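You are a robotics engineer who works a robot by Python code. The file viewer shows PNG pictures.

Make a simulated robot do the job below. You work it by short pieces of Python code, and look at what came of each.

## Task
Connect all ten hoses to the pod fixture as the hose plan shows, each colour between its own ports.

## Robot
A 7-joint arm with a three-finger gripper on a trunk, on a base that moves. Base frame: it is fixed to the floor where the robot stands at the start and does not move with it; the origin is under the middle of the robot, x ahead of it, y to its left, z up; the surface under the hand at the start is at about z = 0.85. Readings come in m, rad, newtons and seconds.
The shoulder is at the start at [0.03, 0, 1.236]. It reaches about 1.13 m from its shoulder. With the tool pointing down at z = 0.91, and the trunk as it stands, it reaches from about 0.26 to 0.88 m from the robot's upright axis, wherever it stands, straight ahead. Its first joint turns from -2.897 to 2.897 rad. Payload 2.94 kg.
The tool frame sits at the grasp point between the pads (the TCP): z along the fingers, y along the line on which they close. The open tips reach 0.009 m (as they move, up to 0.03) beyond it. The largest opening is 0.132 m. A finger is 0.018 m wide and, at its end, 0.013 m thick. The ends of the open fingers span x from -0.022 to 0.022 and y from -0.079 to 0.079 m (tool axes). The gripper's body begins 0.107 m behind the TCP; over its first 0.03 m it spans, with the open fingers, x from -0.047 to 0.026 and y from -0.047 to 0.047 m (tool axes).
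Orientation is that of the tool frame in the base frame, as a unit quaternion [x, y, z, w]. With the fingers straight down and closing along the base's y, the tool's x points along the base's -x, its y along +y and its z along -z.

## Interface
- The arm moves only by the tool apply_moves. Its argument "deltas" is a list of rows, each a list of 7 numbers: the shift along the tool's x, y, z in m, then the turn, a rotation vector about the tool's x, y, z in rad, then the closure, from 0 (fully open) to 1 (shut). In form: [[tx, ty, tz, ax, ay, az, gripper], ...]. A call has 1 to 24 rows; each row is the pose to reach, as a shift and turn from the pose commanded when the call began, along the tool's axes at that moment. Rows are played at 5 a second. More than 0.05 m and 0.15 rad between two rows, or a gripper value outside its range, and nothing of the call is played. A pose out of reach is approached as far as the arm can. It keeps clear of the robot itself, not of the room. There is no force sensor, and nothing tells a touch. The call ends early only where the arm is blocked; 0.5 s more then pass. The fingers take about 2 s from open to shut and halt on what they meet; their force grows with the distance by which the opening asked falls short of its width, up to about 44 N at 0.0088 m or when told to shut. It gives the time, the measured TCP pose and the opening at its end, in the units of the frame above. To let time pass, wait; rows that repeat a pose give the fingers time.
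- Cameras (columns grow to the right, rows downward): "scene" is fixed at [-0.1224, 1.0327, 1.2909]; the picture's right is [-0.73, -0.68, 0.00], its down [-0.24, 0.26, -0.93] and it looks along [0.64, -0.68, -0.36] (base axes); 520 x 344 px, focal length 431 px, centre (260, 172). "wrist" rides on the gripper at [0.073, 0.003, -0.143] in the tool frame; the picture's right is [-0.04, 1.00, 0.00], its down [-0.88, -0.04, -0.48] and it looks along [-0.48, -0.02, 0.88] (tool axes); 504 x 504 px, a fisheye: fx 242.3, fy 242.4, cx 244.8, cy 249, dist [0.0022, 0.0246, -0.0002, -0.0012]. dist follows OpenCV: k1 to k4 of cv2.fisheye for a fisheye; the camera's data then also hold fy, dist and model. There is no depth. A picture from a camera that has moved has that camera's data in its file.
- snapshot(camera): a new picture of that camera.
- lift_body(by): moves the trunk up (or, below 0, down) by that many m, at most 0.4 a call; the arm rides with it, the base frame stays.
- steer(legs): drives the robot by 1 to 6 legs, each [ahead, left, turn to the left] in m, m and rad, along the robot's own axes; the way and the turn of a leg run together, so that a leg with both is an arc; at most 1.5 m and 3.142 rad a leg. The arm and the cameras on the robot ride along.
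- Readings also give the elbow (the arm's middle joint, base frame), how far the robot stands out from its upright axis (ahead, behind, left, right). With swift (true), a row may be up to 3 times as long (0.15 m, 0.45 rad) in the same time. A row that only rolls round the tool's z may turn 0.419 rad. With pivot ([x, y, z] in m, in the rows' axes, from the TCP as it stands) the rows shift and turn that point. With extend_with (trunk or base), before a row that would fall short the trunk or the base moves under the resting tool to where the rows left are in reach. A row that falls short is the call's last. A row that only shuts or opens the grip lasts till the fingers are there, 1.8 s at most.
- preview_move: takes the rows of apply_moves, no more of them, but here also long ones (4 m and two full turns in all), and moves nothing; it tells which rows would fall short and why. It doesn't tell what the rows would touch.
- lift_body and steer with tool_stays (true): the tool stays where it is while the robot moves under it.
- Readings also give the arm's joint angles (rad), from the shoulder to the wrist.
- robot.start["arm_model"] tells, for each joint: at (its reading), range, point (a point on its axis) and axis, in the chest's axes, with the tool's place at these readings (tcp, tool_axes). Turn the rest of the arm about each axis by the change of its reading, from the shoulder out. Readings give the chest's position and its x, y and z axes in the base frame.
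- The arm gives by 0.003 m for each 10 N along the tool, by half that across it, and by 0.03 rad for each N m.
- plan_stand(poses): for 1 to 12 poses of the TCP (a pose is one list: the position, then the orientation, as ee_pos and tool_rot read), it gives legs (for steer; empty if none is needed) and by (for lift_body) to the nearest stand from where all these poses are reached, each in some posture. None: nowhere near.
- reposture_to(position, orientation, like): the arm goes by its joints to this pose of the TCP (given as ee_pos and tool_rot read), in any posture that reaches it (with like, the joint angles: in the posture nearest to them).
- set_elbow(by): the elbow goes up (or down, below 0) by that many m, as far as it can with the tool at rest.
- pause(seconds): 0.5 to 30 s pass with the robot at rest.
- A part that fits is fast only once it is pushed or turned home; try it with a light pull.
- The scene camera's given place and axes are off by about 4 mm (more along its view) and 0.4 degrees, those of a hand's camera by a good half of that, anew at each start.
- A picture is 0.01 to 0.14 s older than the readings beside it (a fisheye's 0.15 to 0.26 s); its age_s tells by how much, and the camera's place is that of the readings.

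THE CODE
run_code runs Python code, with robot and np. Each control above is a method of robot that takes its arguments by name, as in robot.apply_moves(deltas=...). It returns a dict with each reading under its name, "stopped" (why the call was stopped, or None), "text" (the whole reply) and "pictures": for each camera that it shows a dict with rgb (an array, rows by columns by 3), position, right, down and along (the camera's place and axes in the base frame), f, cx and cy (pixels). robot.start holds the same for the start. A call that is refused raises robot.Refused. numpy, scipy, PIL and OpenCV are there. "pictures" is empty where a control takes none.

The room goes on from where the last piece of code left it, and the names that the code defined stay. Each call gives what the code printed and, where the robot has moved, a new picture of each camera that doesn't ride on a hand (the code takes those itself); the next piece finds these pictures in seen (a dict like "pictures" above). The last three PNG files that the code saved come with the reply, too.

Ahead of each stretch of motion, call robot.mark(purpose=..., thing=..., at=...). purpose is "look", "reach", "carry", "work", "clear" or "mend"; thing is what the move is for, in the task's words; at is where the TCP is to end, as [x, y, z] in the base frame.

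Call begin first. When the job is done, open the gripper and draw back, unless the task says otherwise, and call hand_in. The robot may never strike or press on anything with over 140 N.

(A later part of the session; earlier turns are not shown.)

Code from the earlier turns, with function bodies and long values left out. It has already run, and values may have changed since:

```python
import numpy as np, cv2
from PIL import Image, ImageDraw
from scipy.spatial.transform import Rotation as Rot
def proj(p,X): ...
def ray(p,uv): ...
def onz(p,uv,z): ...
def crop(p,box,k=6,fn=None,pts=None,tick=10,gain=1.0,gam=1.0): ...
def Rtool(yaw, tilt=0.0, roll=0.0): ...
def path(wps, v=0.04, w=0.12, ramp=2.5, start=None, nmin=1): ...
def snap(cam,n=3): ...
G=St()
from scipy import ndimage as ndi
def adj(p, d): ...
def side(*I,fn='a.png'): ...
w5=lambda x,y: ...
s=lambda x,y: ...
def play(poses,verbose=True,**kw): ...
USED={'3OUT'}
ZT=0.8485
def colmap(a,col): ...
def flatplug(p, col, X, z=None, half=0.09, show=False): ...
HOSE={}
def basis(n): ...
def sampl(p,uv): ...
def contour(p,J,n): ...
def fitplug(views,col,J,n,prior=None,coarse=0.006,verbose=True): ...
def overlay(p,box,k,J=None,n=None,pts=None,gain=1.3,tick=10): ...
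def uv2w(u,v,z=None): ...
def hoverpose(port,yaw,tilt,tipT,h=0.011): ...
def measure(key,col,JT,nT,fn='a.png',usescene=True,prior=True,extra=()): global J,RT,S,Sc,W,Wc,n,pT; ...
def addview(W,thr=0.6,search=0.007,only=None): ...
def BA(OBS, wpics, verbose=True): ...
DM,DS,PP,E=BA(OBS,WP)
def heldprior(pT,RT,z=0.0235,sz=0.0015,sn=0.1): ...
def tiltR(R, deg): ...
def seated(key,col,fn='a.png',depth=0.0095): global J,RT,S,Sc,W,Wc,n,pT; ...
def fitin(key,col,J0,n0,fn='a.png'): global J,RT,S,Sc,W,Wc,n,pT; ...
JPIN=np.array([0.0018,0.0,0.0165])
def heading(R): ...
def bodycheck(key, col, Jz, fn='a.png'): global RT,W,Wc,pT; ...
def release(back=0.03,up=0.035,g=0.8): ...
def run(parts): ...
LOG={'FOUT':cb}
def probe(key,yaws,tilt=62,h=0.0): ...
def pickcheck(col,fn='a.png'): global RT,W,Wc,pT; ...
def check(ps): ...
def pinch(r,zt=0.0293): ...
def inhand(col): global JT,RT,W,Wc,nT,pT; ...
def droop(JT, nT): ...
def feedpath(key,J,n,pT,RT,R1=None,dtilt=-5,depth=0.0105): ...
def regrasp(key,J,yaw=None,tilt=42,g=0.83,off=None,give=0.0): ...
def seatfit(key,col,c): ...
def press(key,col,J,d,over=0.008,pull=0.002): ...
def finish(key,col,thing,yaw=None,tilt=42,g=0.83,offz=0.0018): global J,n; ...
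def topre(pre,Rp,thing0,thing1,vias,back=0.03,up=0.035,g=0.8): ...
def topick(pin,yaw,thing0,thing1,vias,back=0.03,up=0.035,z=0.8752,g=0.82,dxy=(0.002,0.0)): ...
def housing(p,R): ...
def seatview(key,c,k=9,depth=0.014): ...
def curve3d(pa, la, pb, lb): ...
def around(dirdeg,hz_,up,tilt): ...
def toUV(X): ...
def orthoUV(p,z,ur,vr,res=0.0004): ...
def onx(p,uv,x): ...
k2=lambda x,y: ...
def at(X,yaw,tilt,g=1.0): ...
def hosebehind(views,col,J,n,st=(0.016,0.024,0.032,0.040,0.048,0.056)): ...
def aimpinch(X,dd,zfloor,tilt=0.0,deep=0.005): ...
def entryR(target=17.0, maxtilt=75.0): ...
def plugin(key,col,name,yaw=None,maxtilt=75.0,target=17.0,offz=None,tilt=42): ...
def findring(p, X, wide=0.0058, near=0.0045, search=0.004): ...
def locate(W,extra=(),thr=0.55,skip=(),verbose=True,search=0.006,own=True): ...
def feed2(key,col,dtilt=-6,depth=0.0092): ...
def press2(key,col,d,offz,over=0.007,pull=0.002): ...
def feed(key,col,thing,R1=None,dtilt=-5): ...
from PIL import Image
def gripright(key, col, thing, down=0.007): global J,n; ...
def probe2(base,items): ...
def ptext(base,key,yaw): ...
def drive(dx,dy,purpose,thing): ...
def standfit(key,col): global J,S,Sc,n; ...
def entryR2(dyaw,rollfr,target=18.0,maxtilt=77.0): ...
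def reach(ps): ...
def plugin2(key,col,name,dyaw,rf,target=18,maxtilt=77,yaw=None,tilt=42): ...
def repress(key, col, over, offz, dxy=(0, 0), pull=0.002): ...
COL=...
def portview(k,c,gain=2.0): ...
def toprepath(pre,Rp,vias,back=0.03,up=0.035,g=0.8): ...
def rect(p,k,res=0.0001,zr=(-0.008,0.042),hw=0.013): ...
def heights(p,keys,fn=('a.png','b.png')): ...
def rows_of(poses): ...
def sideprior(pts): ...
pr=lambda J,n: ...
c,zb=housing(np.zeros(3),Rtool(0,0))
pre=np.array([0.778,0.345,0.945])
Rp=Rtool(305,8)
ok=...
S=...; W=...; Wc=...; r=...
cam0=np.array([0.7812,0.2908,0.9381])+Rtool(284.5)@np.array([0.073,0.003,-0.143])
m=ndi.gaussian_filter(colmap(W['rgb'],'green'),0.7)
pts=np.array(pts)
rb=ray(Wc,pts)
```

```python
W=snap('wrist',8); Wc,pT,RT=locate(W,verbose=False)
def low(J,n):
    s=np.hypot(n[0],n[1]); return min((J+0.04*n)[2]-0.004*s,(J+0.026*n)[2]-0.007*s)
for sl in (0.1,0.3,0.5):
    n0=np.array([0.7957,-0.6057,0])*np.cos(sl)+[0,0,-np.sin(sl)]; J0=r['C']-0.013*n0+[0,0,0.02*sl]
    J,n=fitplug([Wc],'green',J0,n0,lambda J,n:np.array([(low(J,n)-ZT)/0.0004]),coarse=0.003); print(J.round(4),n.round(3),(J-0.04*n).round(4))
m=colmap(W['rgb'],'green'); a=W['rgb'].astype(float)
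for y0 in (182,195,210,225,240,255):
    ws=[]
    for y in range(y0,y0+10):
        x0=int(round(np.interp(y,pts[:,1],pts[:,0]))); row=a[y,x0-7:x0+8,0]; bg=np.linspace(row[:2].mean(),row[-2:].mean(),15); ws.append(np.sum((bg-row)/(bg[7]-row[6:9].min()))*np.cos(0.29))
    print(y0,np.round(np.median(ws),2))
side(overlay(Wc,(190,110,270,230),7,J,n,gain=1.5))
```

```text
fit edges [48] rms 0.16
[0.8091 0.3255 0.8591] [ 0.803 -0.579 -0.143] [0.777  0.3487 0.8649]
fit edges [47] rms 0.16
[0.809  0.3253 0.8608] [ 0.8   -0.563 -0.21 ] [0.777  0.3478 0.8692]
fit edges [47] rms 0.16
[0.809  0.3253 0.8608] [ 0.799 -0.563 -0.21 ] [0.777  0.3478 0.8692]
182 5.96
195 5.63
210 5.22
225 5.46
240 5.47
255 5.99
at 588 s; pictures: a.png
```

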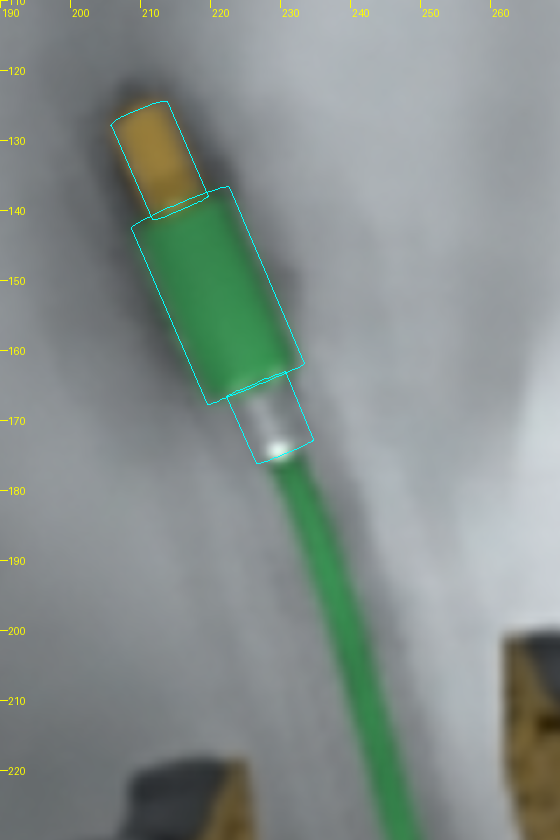

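```python
Q=onz(Wc,pts,0.871); dq=np.linalg.norm(Q-J,axis=1); X=np.array([np.interp(0.040,dq,Q[:,k]) for k in range(3)]); print(X)
a_=np.radians(309); dd=np.array([np.cos(a_),np.sin(a_),-0.2])
p,R=aimpinch(X,dd,ZT,tilt=10,deep=0.0085); pk=p-np.array([0.0012,-0.0015,0.0028])
print(p,'housing far corner',p+R@np.array([0.096,-0.014,-0.169]),'box',p+R@np.array([-0.073,-0.02,-0.115]))
ps=path([(pk+[0,0,0.02],R,0.8),(pk,R,0.83)],v=0.025,w=0.1,ramp=1.3)+[(pk,R,1.0)]
if check(ps):
    robot.mark(purpose='reach',thing='free end of the green hose',at=[float(x) for x in pk]); play(ps)
    W=snap('wrist',3); Wc,pT,RT=locate(W,verbose=False)
    J,n=fitplug([Wc],'green',pT+RT@[0.04,0,0.022],RT@[1,0,0],lambda J,n:np.array([(low(J,n)-ZT)/0.0007,(n[2]+0.21)/0.1])); JT=RT.T@(J-pT); nT=RT.T@n; print(JT*1000,nT,(pT-G.cp)*1000)
    side(overlay(Wc,(180,110,310,290),4,J,n,tick=20))
```

```text
[0.77857854 0.34916869 0.871     ]
[0.78076415 0.34646969 0.89069616] housing far corner [0.86960949 0.25900105 1.04045844] box [0.76363186 0.39940663 1.01662536]
t=590.9 p=[0.7808 0.348  0.8918] err(mm)=[ 0.6 -1.1  2.4] rot(deg)=[-0.55  0.04  0.06] w=0.0027 q=[-0.38  1.27  0.19  0.53  0.17  1.2  -1.94]
fit edges [47] rms 0.13
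[38.96113618 -4.47200506 23.48873964] [ 0.99435243 -0.09665928  0.04382035] [ 2.60189341 -0.88878593  2.41464865]
at 591 s; pictures: scene, a.png
```

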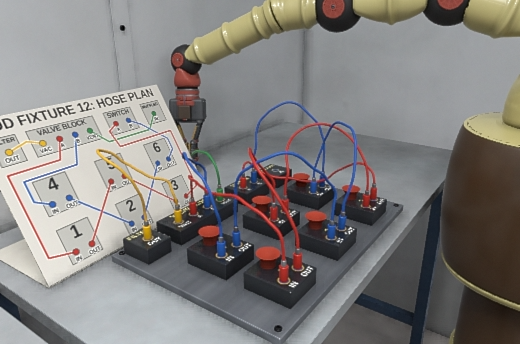

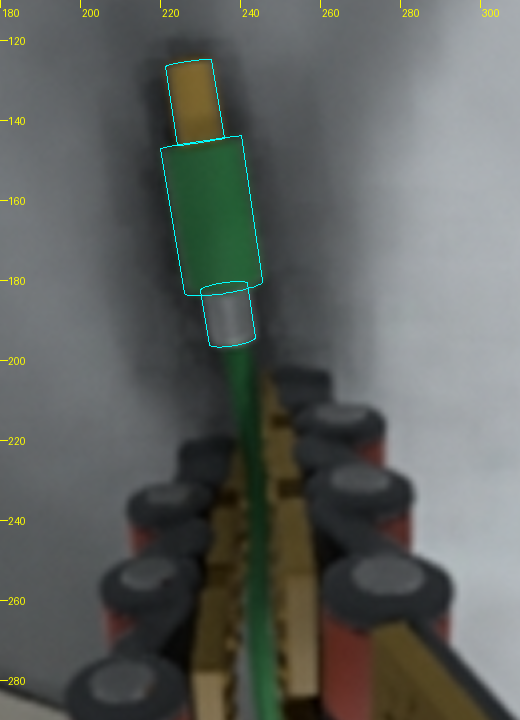

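```python
JT=np.array([0.0392,-0.004,0.0228]); nT=np.array([0.993,-0.1,0.03])
hy=284
ph,Rh=hoverpose(PP['MIN']+[-0.002,0,0],hy,71,JT+0.04*nT,h=0.012)
ps=path([(np.array([0.762,0.322,0.955]),Rtool(305,12),1.0),(np.array([0.675,0.245,1.03]),Rtool(297,38),1.0),(np.array([0.57,0.236,1.022]),Rtool(287,65),1.0),(ph,Rh,1.0)],v=0.03,w=0.12,ramp=2.5)
R1=Rtool(hy,78)@Rot.from_euler('z',0.08).as_matrix(); pe=PP['MIN']-R1@(JT+0.04*nT)
print(len(ps))
if check(ps+[(pe,R1,1.0)]):
    robot.mark(purpose='carry',thing='green hose to MUFFLER IN',at=[float(x) for x in ph]); play(ps)
    measure('MIN','green',JT,nT); crop(S,(150,60,410,230),5,'b.png',tick=20)
```

```text
16
t=595.2 p=[0.5432 0.2547 0.9925] err(mm)=[ 2.1 -0.   1.8] rot(deg)=[-0.25 -0.    0.08] w=0.0027 q=[-0.01  0.6   0.74  1.35  1.22  1.36 -2.7 ]
locate ['MIN'] shift [-0.7 -0.2 -0.2] rms 0.03
fit edges [46, 30] rms 0.35
JT [39.1 -2.3 25.1] nT [ 0.997 -0.068  0.036] tip-port [-3.4  0.9 11.9] lean 17.9 true-cmd [ 2.8 -0.5  1.3]
at 595 s; pictures: scene, a.png, b.png
```

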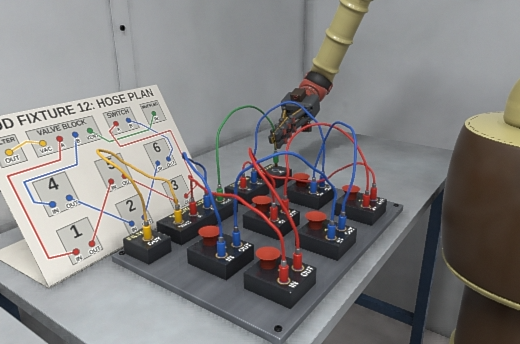

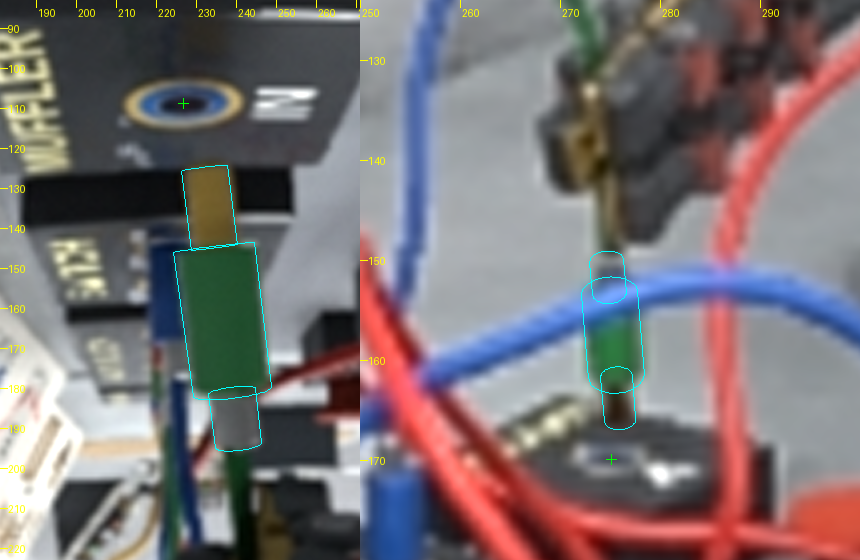

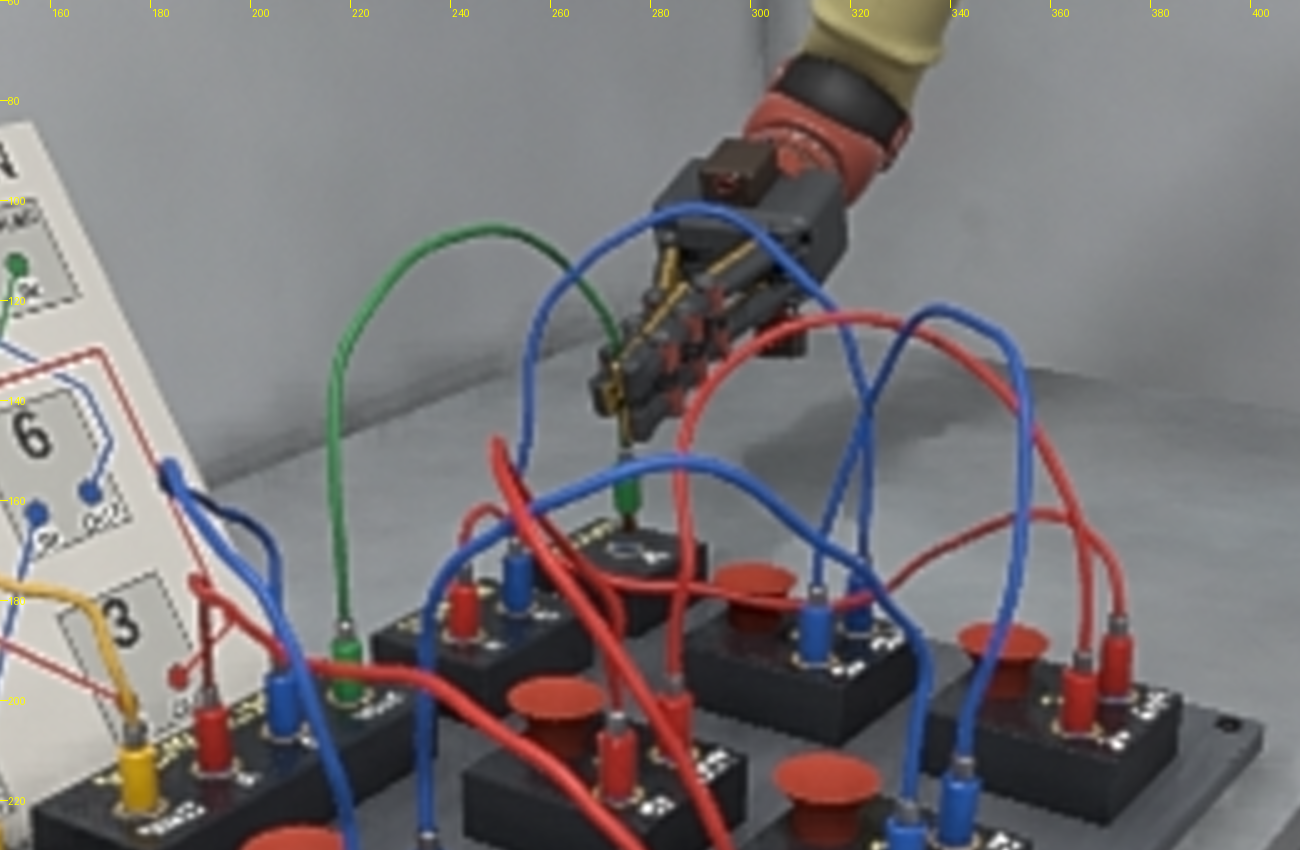

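```python
oz=pT[2]-G.cp[2]; R1,t,l=entryR2(0,0.8,17.5,77); print(t,l)
ok=feed('MIN','green','green into MUFFLER IN',R1=R1,dtilt=-9); print(ok)
if ok:
    Image.open('a.png').save('b.png')
    ps=regrasp('MIN',J,284,42,0.83,off=np.r_[(pT-G.cp)[:2],0.0028],give=max(0,pT[2]-G.cp[2]-0.0028))
    if check(ps):
        robot.mark(purpose='reach',thing='green plug in MUFFLER IN',at=[float(x) for x in ps[-1][0]]); play(ps)
        J,n,d,I=bodycheck('MIN','green',J[2]); standfit('MIN','green')
```

```text
71.0 17.47431289534066
t=597.0 p=[0.5516 0.2541 0.9789] err(mm)=[ 2.8 -0.2  2.9] rot(deg)=[-0.11  0.08 -0.28] w=0.0027 q=[-0.01  0.64  0.74  1.32  1.22  1.35 -2.65]
locate ['MIN'] shift [ 0.5 -0.3 -1.2] rms 0.05
fit edges [36, 33] rms 0.29
JT [39.3 -2.6 22.2] tip-port [ 0.4 -0.3 -2.2] lean 13.0 true-cmd [3.1 0.2 2.1]
t=598.5 p=[0.5509 0.2511 0.9737] err(mm)=[ 1.7 -0.4  2.4] rot(deg)=[-0.04  0.14 -0.25] w=0.0027 q=[-0.04  0.57  0.73  1.36  1.15  1.22 -2.58]
locate ['MIN'] shift [-1.3 -0.4 -0.3] rms 0.06
fit edges [25, 29] rms 0.27
JT [38.7 -2.7 22.6] tip-port [ 0.2  0.4 -7.3] lean 2.3 true-cmd [ 2.3 -0.2  3. ]
True
t=601.7 p=[0.5539 0.2429 0.9422] err(mm)=[ 1.6 -1.1  2.1] rot(deg)=[-0.34 -0.07 -0.09] w=0.0219 q=[-0.12  0.48  0.73  1.42  0.99  0.92 -2.48]
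locate ['MIN'] shift [-0.2  0.4  0.6] rms 0.04
fit edges [26] rms 0.27
depth 4.7 JT [-1.3  1.  14.8] true-cmd [ 3.  -0.9  2.2]
fit edges [24, 27] rms 0.24
[ 0.042 -0.096 -0.994] lean 6.0 tip [ 0.4 -0.6 -6.2] JT [-2.7  1.  18.3]
at 602 s; pictures: scene, b.png, a.png
```

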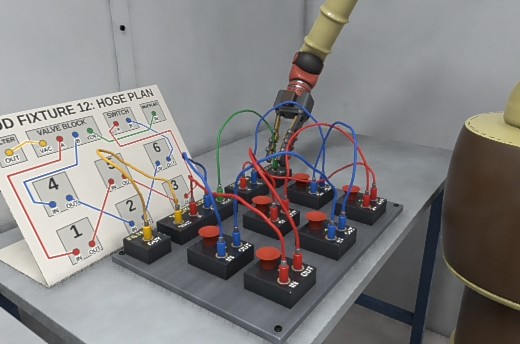

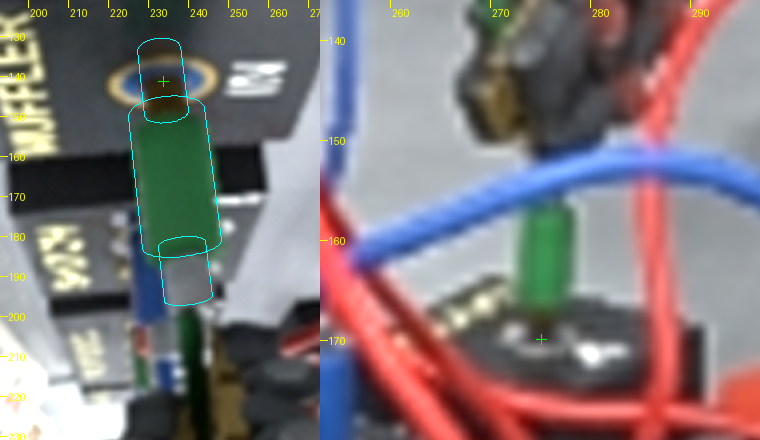

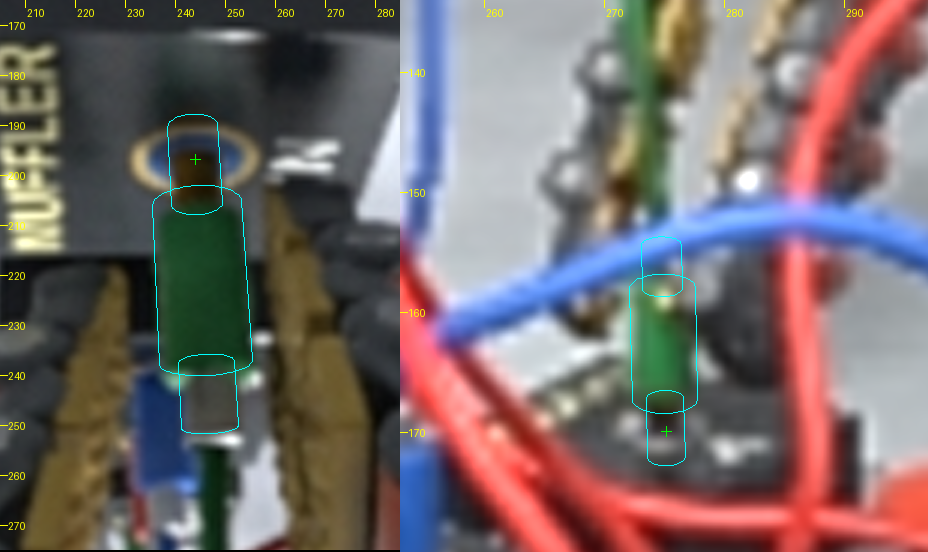

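```python
J=J-0.001*n
d=gripright('MIN','green','green plug in MUFFLER IN',down=0.004)
prof=[]; ims=[]
def rec():
    Wb=snap('wrist',3); c=locate(Wb,skip=('MIN',),verbose=False); prof.append((G.cp[2],G.p[2],c[1][2])); ims.append(crop(Wb,(226,185,262,258),6,gain=2.0,tick=10))
    print('cmd %.1f read %.1f cam %.1f give %.1f'%((G.cp[2]-0.9)*1e3,(G.p[2]-0.9)*1e3,(c[1][2]-0.9)*1e3,(G.p[2]-G.cp[2]-0.002)*1e3)); return c
rec()
for st in (0.004,0.004,0.004,0.003):
    p=G.cp+[0,0,-st]; play([(p,G.cR,1.0)],verbose=False); rec()
side(*ims)
```

```text
lean away 5.9 shift [-1.6  4.4  2.7]
t=604.1 p=[0.5533 0.2434 0.9408] err(mm)=[ 1.4 -0.4  2.9] rot(deg)=[-0.23  0.22  0.33] w=0.0135 q=[-0.09  0.52  0.74  1.38  1.04  1.   -2.55]
locate ['MIN'] shift [-0.4 -0.5 -0.9] rms 0.05
fit edges [31] rms 0.27
depth 6.0 JT [ 1.5 -0.2 15.3] true-cmd [ 1.8 -1.   4.3]
cmd 36.4 read 40.8 cam 40.7 give 2.4
cmd 32.4 read 38.4 cam 38.6 give 4.0
cmd 28.4 read 34.3 cam 34.7 give 3.9
cmd 24.4 read 33.0 cam 33.2 give 6.6
cmd 21.4 read 32.8 cam 32.0 give 9.4
at 606 s; pictures: scene, a.png
```

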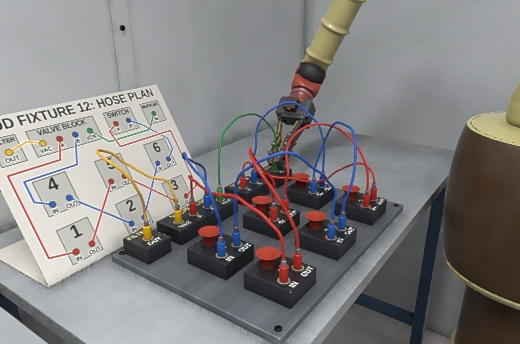

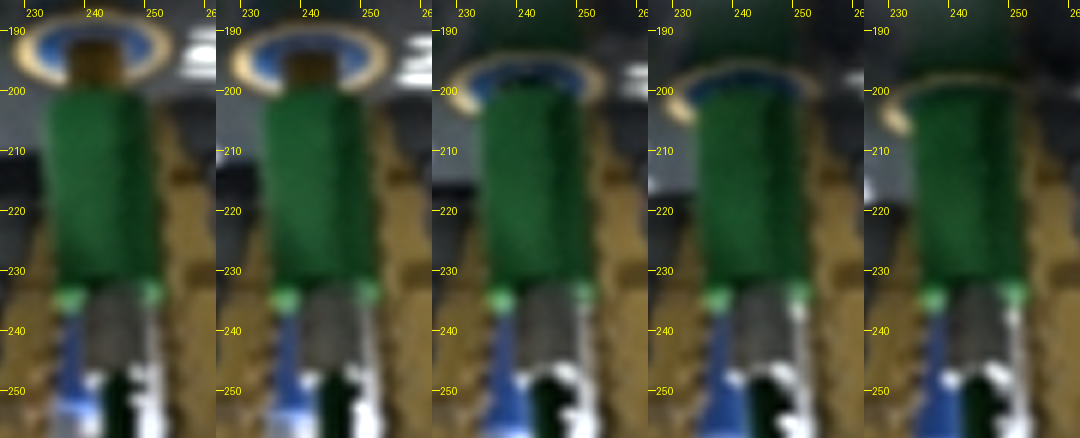

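```python
ims=ims[-1:]
p=G.cp+[0,0,-0.0025]; play([(p,G.cR,1.0)],verbose=False); rec()
zr=G.p[2]-0.002-0.0005
p=np.r_[G.cp[:2],zr+0.005]; play(path([(p,G.cR,1.0)],v=0.007,ramp=1.0)+[(p,G.cR,1.0)],verbose=False); c=rec(); LOG['MIN']=c; USED.add('MIN')
side(*ims,portview('MIN',c),portview('VENT',LOG['VENT']))
```

```text
cmd 18.9 read 32.8 cam 32.0 give 11.9
cmd 35.3 read 37.0 cam 34.5 give -0.3
at 608 s; pictures: scene, a.png
```

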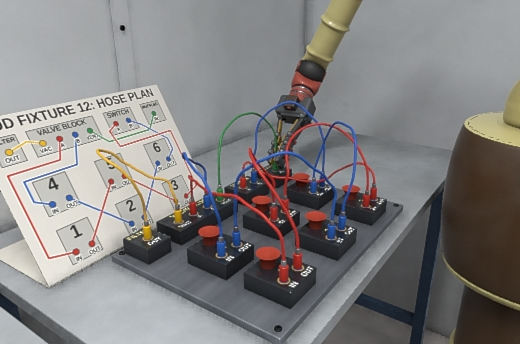

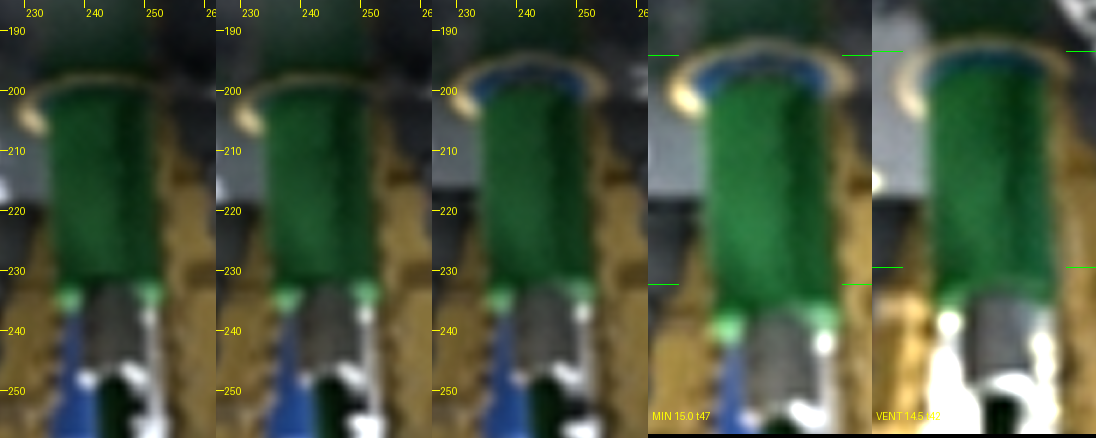

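```python
ims=[]
robot.mark(purpose='work',thing='green plug in MUFFLER IN',at=[float(x) for x in np.r_[G.cp[:2],0.930]])
p=np.r_[G.cp[:2],0.9200]; q=path([(p,G.cR,1.0)],v=0.0045,ramp=1.0); play(q+q[-1:],verbose=False); rec()
p=np.r_[G.cp[:2],0.9325]; play([(np.r_[G.cp[:2],0.928],G.cR,1.0),(p,G.cR,1.0),(p,G.cR,1.0)],verbose=False); c=rec(); LOG['MIN']=c
side(*ims,portview('MIN',c))
```

```text
cmd 20.0 read 33.5 cam 32.1 give 11.5
cmd 32.5 read 32.1 cam 32.1 give -2.4
at 610 s; pictures: scene, a.png
```

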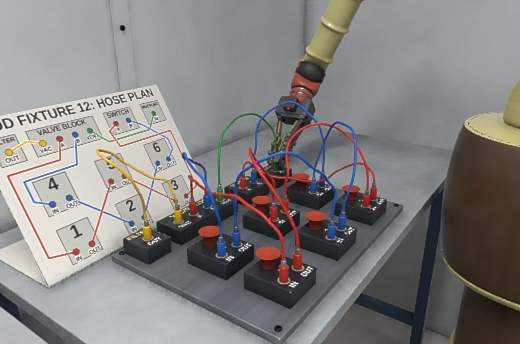

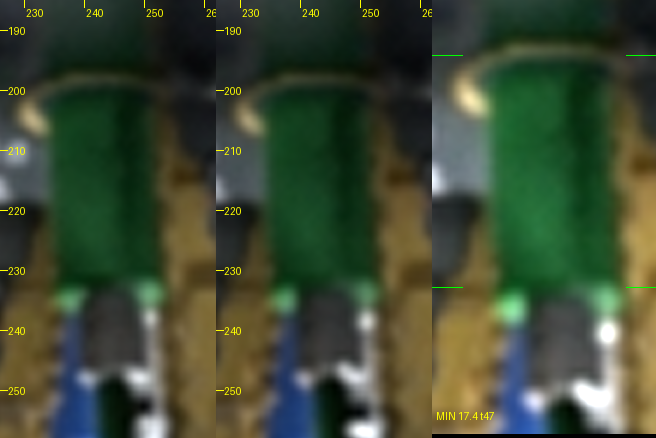

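```python
OFFN=np.array([0.0015,0.0,0.003])
def grippose(key,yaw,tilt,off,h=0.0287):
    R=Rtool(yaw,tilt); return PP[key]+[0,0,h]-R@JPIN-off,R
def letgo(back=0.012,up=0.03,g=0.8):
    c0=G.cp+[0,0,-0.003]; a=np.radians(heading(G.cR)); h=np.array([np.cos(a),np.sin(a),0])
    return [(c0,G.cR,g)]*3,(c0+h*back+[0,0,up],G.cR,g)
def tonext(key,yaw,tilt,vias,thing0,back=0.02,up=0.03,stand=0.04,off=None,v=0.04):
    p,R=grippose(key,yaw,tilt,OFFN if off is None else off); pre=p-stand*R[:,2]
    a,w1=letgo(back,up); p1=path([w1]+[(q,Q,0.8) for q,Q in vias]+[(pre,R,0.8)],start=a[-1],v=v,w=0.13,ramp=2)
    if not check(a+p1+[(p,R,0.8)]): return False
    k=max(2,min(len(p1)//3,5))
    return run([(('clear',thing0),a+p1[:k]),(('reach','%s plug in %s'%(COL[key],key)),p1[k:])])
def lookpre(key,fn='a.png'):
    global W,Wc,pT,RT
    W=snap('wrist',4); Wc,pT,RT=locate(W,skip=(key,)); u=proj(Wc,PP[key]); print('true-cmd',((pT-G.cp)*1000).round(1))
    J0=PP[key]+[0,0,0.026]
    side(crop(W,(90,60,420,370),2.6,gain=1.4,tick=50),overlay(Wc,(u[0]-18,u[1]-12,u[0]+18,u[1]+48),10,J0,np.array([0,0,-1.0]),gain=1.9),crop(Wc,(u[0]-18,u[1]-12,u[0]+18,u[1]+48),10,gain=1.9,tick=0),fn=fn)
ok=tonext('3OUT',275,38,[(np.array([0.54,0.17,1.0]),Rtool(282,41)),(np.array([0.36,0.15,1.0]),Rtool(277,39))],'green plug in MUFFLER IN',back=0.03)
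print(ok)
if ok: lookpre('3OUT')
```

```text
t=611.9 p=[0.529  0.1662 1.0025] err(mm)=[-0.7 -0.8  1. ] rot(deg)=[ 0.07 -0.13 -0.16] w=0.0268 q=[ 0.01  0.3   0.72  1.57  0.9   0.96 -2.47]
t=614.1 p=[0.2818 0.2083 0.9697] err(mm)=[0.5 0.  1.7] rot(deg)=[-0.19  0.17 -0.05] w=0.0268 q=[-0.16 -0.24  1.07  2.1   1.37  0.67 -2.79]
True
locate ['3OUT'] shift [-1.3 -0.1 -0.1] rms 0.07
true-cmd [ 0.4 -0.3  3.8]
at 614 s; pictures: scene, a.png
```

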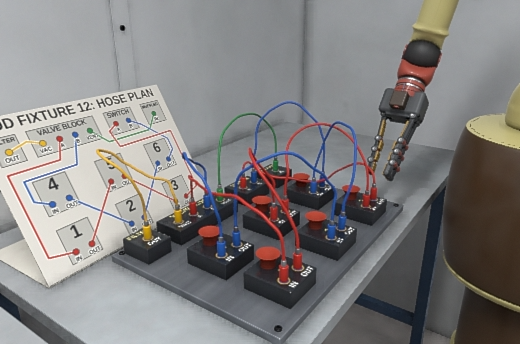

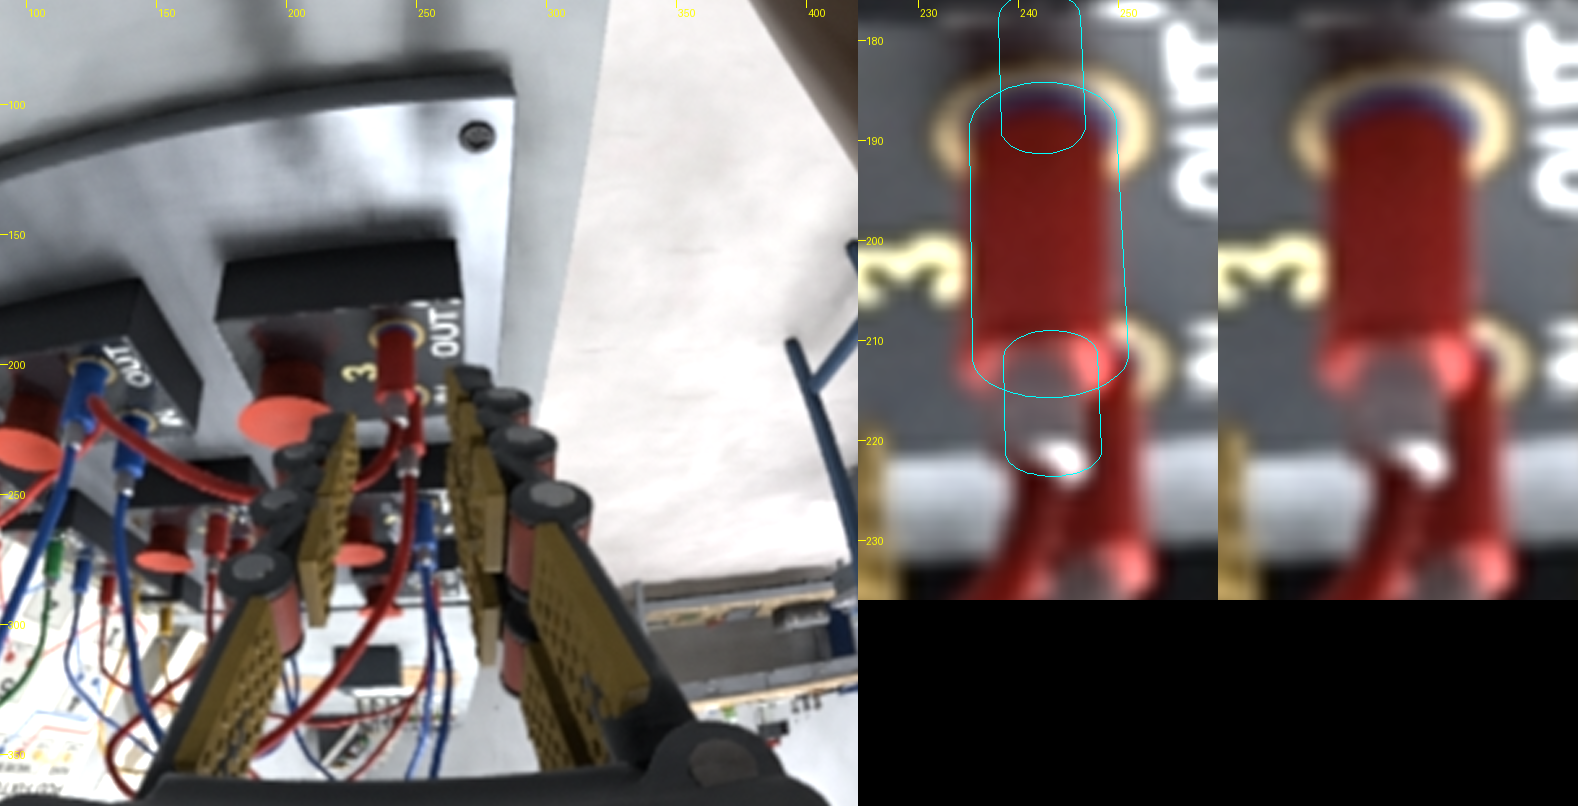

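```python
def ringgap(c,key):
    return portview(key,c)
def dopress(key,over=0.0125,comp=0.2,pull=0.0025,go=True):
    global W,Wc,pT,RT
    col=COL[key]; R=G.cR; off=pT-G.cp; off[2]=0.5*off[2]+0.5*0.003; p=PP[key]+[0,0,0.0287]-R@JPIN-off; h=-R[:,2]*[1,1,0]; h/=np.linalg.norm(h)
    ps=path([(p,R,0.84)],v=0.016,ramp=1.2)+[(p,R,1.0)]
    robot.mark(purpose='reach',thing='%s plug in %s'%(col,key),at=[float(x) for x in p]); play(ps)
    if not G.ok: return False
    W=snap('wrist',2); c0=locate(W,skip=(key,),verbose=False); z0=G.p[2]; G.c0=c0
    if not 0.0122<G.w<0.0148: print('odd grip',G.w); crop(W,(180,150,320,300),6,'a.png',gain=1.8); return False
    pd=p+[0,0,-over]-h*comp*(over-0.002)
    robot.mark(purpose='work',thing='%s plug in %s'%(col,key),at=[float(x) for x in p+[0,0,-0.002]])
    q=path([(pd,R,1.0)],v=0.0045,ramp=1.0); play(q+q[-1:])
    ca=locate(snap('wrist',3),skip=(key,),verbose=False); dz=min(0,0.5*(G.p[2]-z0)+0.5*(ca[1][2]-c0[1][2]))
    c=p+[0,0,dz+pull]; play([(c+[0,0,-0.005]-h*comp*0.003,R,1.0),(c,R,1.0),(c,R,1.0)])
    cb=locate(snap('wrist',3),skip=(key,),verbose=False); LOG[key]=cb
    print('travel %.1f (cam %.1f)'%(-dz*1000,(c0[1][2]-ca[1][2])*1000))
    side(*[crop(k[0],(224,186,262,256),8,gain=float(min(2.6,150/np.percentile(k[0]['rgb'][192:215,228:258].max(2),85))),tick=10) for k in (c0,ca,cb)]); return True
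dopress('3OUT')
```

```text
t=616.0 p=[0.2802 0.2344 0.9386] err(mm)=[-0.1  1.2  2.5] rot(deg)=[-0.02  0.31  0.08] w=0.0141 q=[-0.25 -0.21  1.18  1.99  1.5   0.65 -2.84]
t=617.1 p=[0.2811 0.2319 0.937 ] err(mm)=[ 1.  -3.4 13.4] rot(deg)=[0.77 0.67 0.37] w=0.0138 q=[-0.24 -0.2   1.2   1.97  1.5   0.67 -2.85]
t=618.2 p=[0.2806 0.2337 0.937 ] err(mm)=[ 0.3  0.5 -0.2] rot(deg)=[-0.28  0.55  0.08] w=0.0138 q=[-0.25 -0.24  1.22  1.97  1.48  0.66 -2.82]
travel 1.4 (cam 1.3)
at 618 s; pictures: scene, a.png
```

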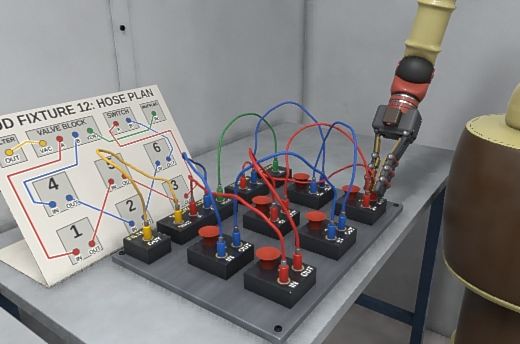

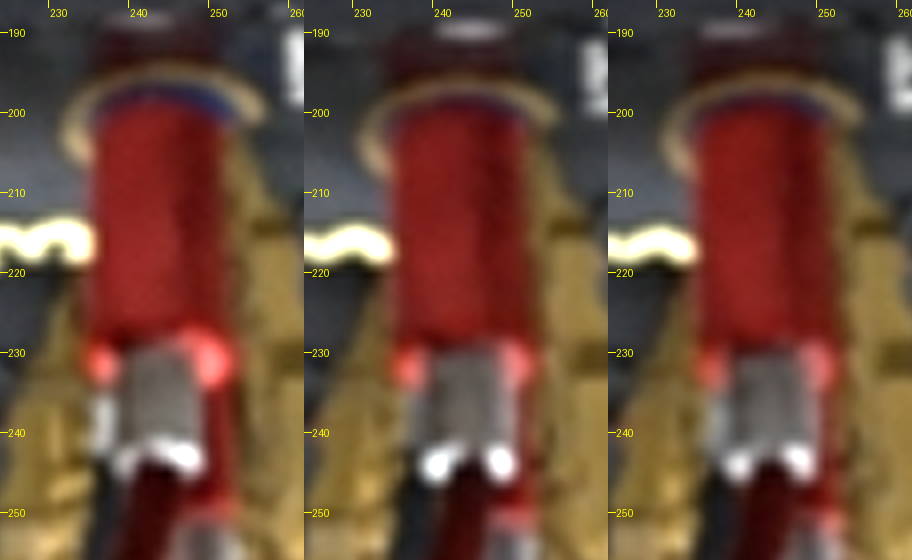

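```python
p,R=grippose('5OUT',184,26,OFFN); top=p-0.275*R[:,2]; print(top)
a,w1=letgo(0.025,0.03)
p1=path([w1,(np.array([0.28,0.175,1.04]),Rtool(270,32),0.8),(np.array([0.235,0.22,1.17]),Rtool(228,18),0.8),(top,R,0.8)],start=a[-1],v=0.045,w=0.135,ramp=2)
if check(a+p1+[(p,R,0.8)]) and run([(('clear','red plug in 3OUT'),a+p1[:5]),(('reach','red plug in 5OUT'),p1[5:])]):
    W=snap('wrist',4); S=snap('scene',10); Sc=adj(S,DS); Wc,pT,RT=locate(W,skip=('5OUT','5IN','2OUT','2IN','6IN','VENT','SA')); print((pT-G.cp)*1000); WT=Wc
    crop(W,(0,0,504,400),2.6,'a.png',gain=1.2,tick=20); crop(S,(90,90,400,300),4.6,'b.png',tick=20)
```

```text
[0.25507666 0.40706923 1.18369246]
t=620.5 p=[0.2743 0.1803 1.0761] err(mm)=[-1.2  2.2  2.1] rot(deg)=[-0.21  0.22 -0.18] w=0.0263 q=[-0.2  -0.46  0.69  2.39  0.99  0.59 -2.08]
t=623.6 p=[0.2559 0.4095 1.1851] err(mm)=[ 0.2  1.3 -0.1] rot(deg)=[-0.21 -0.02 -0.05] w=0.0263 q=[-1.31 -0.21  0.53  1.92 -0.6   0.83  1.64]
locate ['2OUT', '2IN'] shift [-0.2  0.1 -0. ] rms 0.11
[1.23001039 1.22307584 0.75460685]
at 624 s; pictures: scene, a.png, b.png
```

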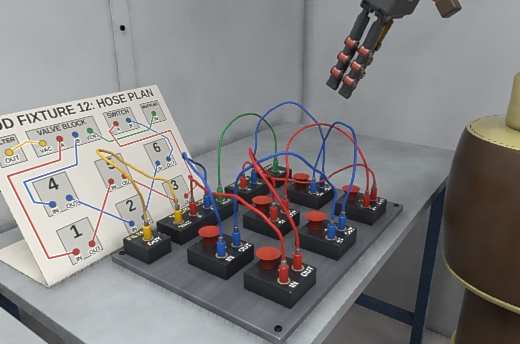

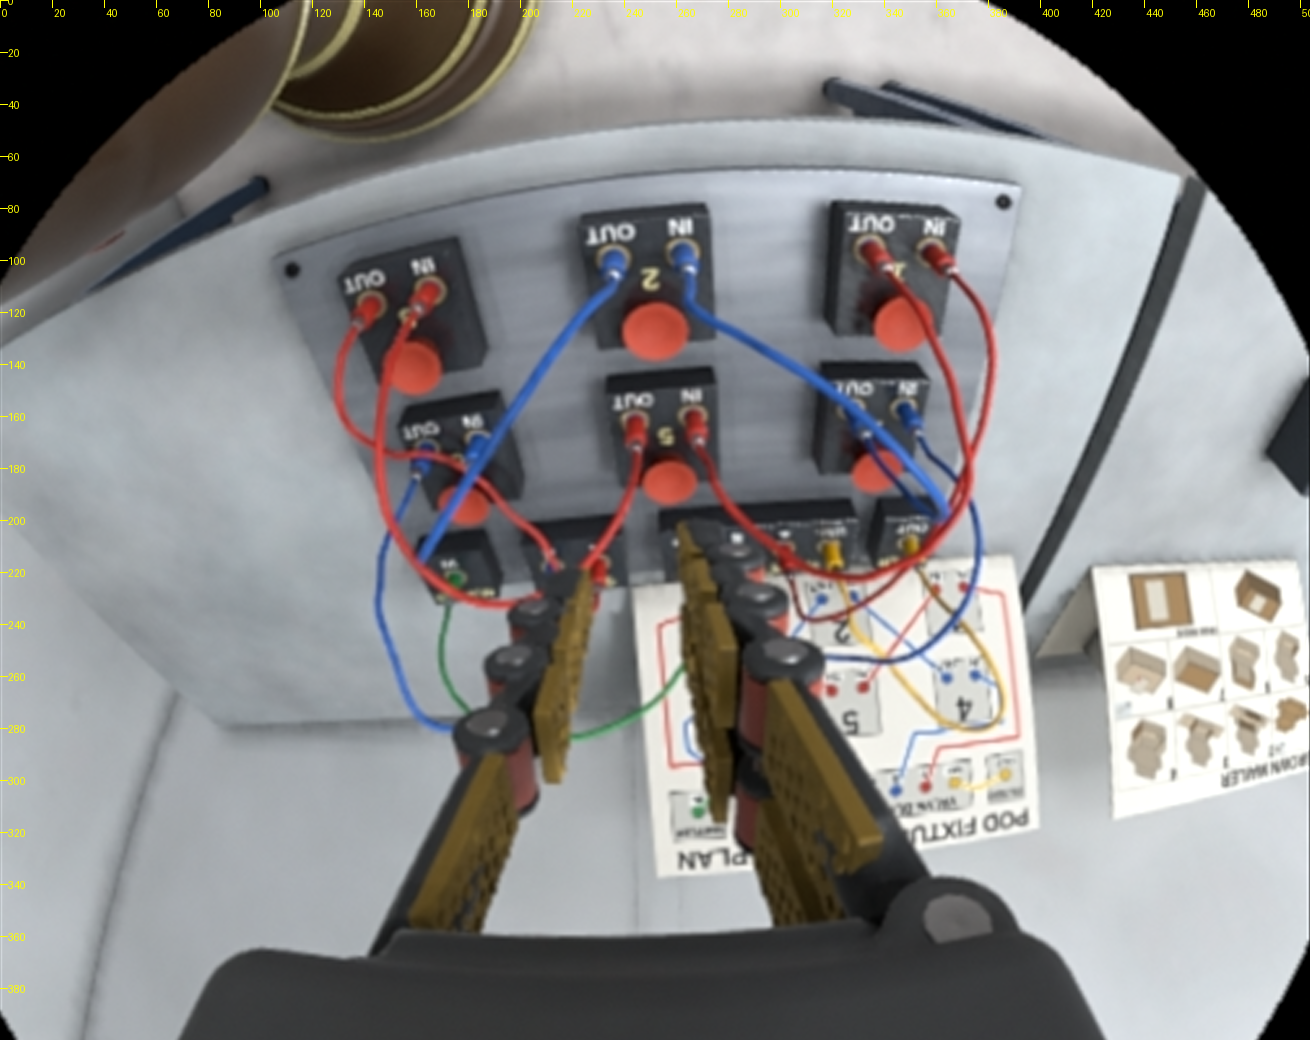

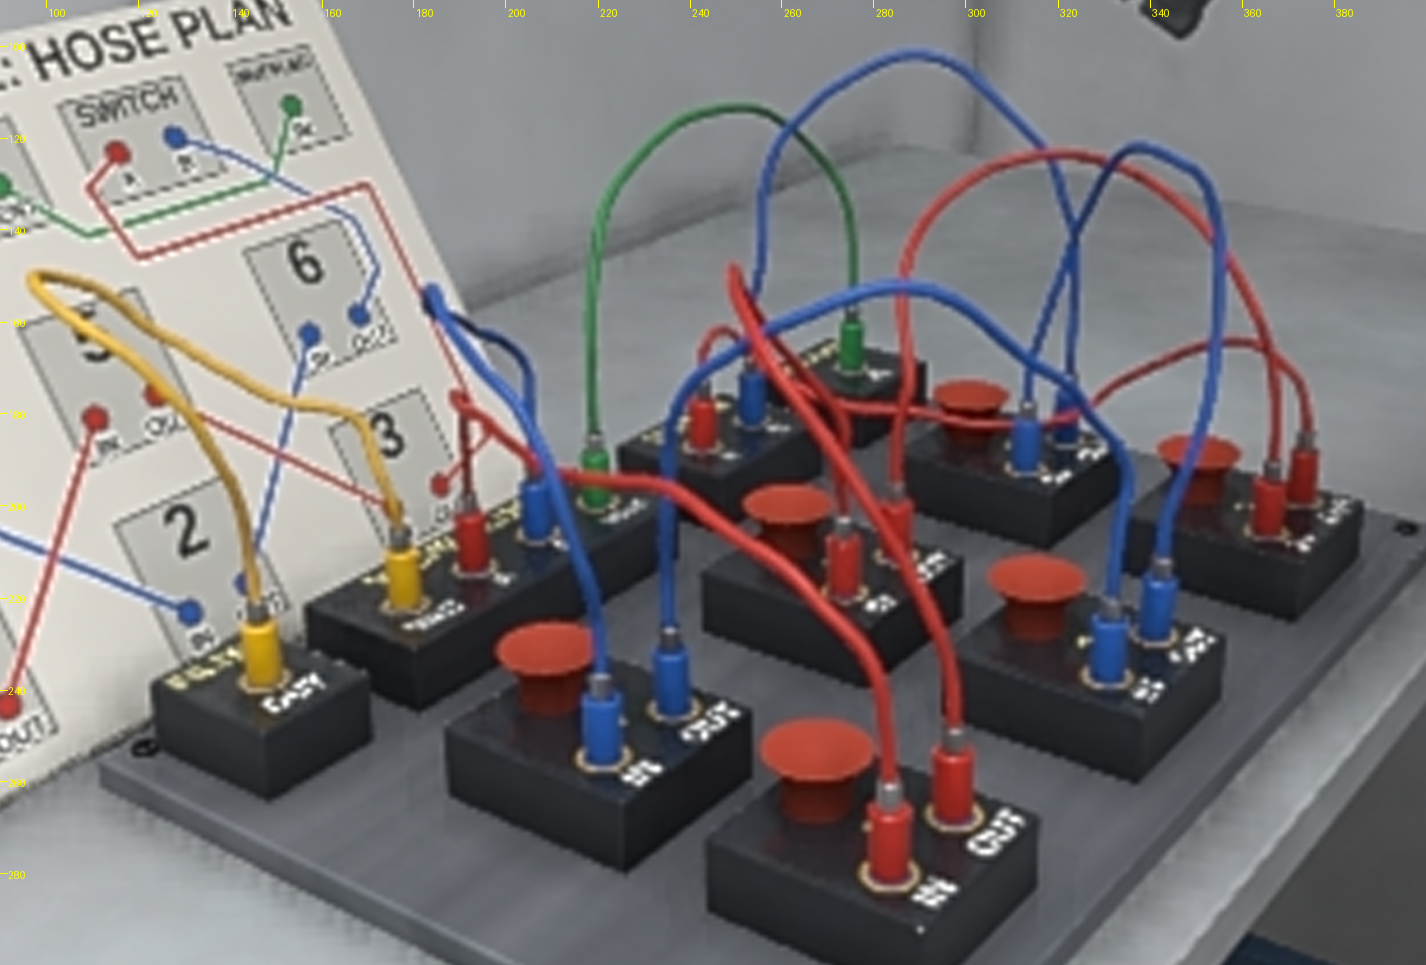

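```python
from scipy.interpolate import CubicSpline
from scipy.optimize import least_squares
from scipy.spatial import cKDTree
PL={'Y':('FOUT','VAC',[(143,200),(135,185),(120,170),(105,160),(97,150),(105,151),(120,160),(135,170),(150,177),(165,179),(172,188)],[(360,230),(375,248),(385,266),(383,276),(372,280),(357,273),(342,257),(328,243)],[0.1,0.03,0.10]),
'R1':('VA','1IN',[(191,185),(189.5,176),(196,182),(207,191),(220,194),(235,195),(247,202),(262,213),(276,227),(282,240)],[(306,232),(312,238),(325,234),(345,220),(362,203),(373,175),(381,148),(381,128),(374,112)],[0,0.01,0.06]),
'B2':('VB','4IN',[(205,175),(200,166),(192,162),(186,158),(184,153),(186,160),(195,170),(205,183),(213,200),(219,220)],[(317,252),(342,254),(360,247),(372,232),(377,212),(373,192),(362,180)],[0.03,0.04,0.12]),
'B1':('4OUT','2IN',[(235,200),(236,180),(243,169),(257,162),(272,155),(287,151.5),(300,156),(313,168),(325,176),(333,188),(334,200)],[(342,178),(355,193),(364,199),(358,185),(340,168),(315,148),(290,132),(270,122),(265,114)],[0,0.02,0.14]),
'R2':('1OUT','5IN',[(296,232),(288,213),(277,193),(264,175),(254,160),(249,148),(253,155),(262,167),(271,178),(274,188)],[(353,116),(363,135),(370,160),(372,185),(365,205),(350,217),(330,222),(308,218),(290,207),(276,190)],[0.02,0.03,0.15]),
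'R3':('5OUT','3IN',[(287,172),(286,150),(291,135),(303,127),(320,123),(335,127),(350,138),(361,156),(366,172)],[(243,188),(235,204),(225,217),(205,231),(190,232),(172,227),(158,214),(147,190),(146,165),(150,140)],[0.04,-0.03,0.14]),
'B3':('2OUT','6IN',[(346,195),(353,172),(355,148),(352,131),(345,124),(337,122),(330,129),(322,145),(315,162)],[(222,124),(205,147),(188,173),(172,197),(161,216),(170,200)],[-0.02,-0.03,0.15]),
'G':('VENT','MIN',[(218.5,160),(221,135),(230,121),(248,113),(263,118),(273,132),(276,145)],[(263,256),(250,270),(235,280),(220,283),(182,273),(172,261),(170,248)],[0.01,0,0.14]),
'B4':('SB','6OUT',[(255,150),(256,130),(262,117),(275,107),(290,101.5),(302,107),(316,122),(323,140),(323,160)],[(153,196),(147,215),(146,235),(152,255),(160,273),(174,280)],[0,0,0.16]),
'R4':('SA','3OUT',[(243,163),(247,161),(254,166),(262,172),(272,178),(290,179),(310,182),(325,180),(335,172),(352,165),(362,165),(372,172)],[(212,212),(200,200),(185,184),(170,175),(150,174),(135,165),(130,148),(134,130)],[0,0,0.0])}
HC={}
for k,(a,b,ls,lw,ap) in PL.items():
    A=PP[a]+[0,0,0.036]; B=PP[b]+[0,0,0.036]; t=np.linspace(0,1,11); tt=np.linspace(0,1,160)
    X0=A+np.outer((1-np.cos(np.pi*t))/2,B-A)+np.outer(np.sin(np.pi*t),ap)
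    def cur(x): return CubicSpline(t,np.vstack([A,x.reshape(-1,3),B]),bc_type=((1,[0,0,0.4]),(1,[0,0,-0.4])))(tt)
    def res(x):
        C=cur(x); r=[]
        for p_,l in ((Sc,ls),(WT,lw)):
            U=proj(p_,C); l=np.array(l,float); D=U[1:]-U[:-1]; s=np.clip(np.einsum('ijk,jk->ij',l[:,None]-U[None,:-1],D)/(np.sum(D*D,1)+1e-9),0,1)
            E=np.linalg.norm(l[:,None]-U[None,:-1]-s[...,None]*D,axis=2); r.append(E.min(1))
        ds=np.linalg.norm(np.diff(C,axis=0),axis=1); r.append((ds[::4]-0.40/159)*1500); r.append(np.diff(C[::8],2,axis=0).ravel()*150)
        return np.concatenate(r)
    s=least_squares(res,X0[1:-1].ravel(),x_scale=0.01,max_nfev=60); C=cur(s.x); HC[k]=C; n_=len(ls)+len(lw)
    print(k,'rms %.1f'%np.sqrt(np.mean(s.fun[:n_]**2)),'len %.3f'%np.linalg.norm(np.diff(C,axis=0),axis=1).sum(),'apex',C[C[:,2].argmax()].round(3))
I=Image.new('RGB',(1100,900),'white'); D=ImageDraw.Draw(I); f=lambda X:((0.72-X[1])*2000,(0.65-X[0])*2000)
for k,C in HC.items():
    D.line([f(x) for x in C],fill={'Y':'orange','R':'red','B':'blue','G':'green'}[k[0]],width=3)
    for x in C[16:150:16]: D.text(f(x),'%d'%((x[2]-0.895)*1000),fill='black')
for k,X in PP.items(): u=f(X); D.ellipse([u[0]-10,u[1]-10,u[0]+10,u[1]+10],outline='black'); D.text((u[0]-12,u[1]+12),k,fill='purple')
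I.save('a.png')
```

```text
Y rms 1.2 len 0.458 apex [0.538 0.717 1.06 ]
R1 rms 0.4 len 0.396 apex [0.328 0.606 1.01 ]
B2 rms 0.2 len 0.383 apex [0.442 0.616 1.052]
B1 rms 0.3 len 0.395 apex [0.283 0.541 1.077]
R2 rms 0.4 len 0.397 apex [0.337 0.562 1.071]
R3 rms 0.4 len 0.387 apex [0.38  0.312 1.061]
B3 rms 0.2 len 0.397 apex [0.303 0.331 1.075]
G rms 0.3 len 0.386 apex [0.562 0.337 1.057]
B4 rms 0.2 len 0.392 apex [0.486 0.279 1.085]
R4 rms 0.4 len 0.382 apex [0.316 0.233 0.962]
at 624 s; pictures: a.png
```

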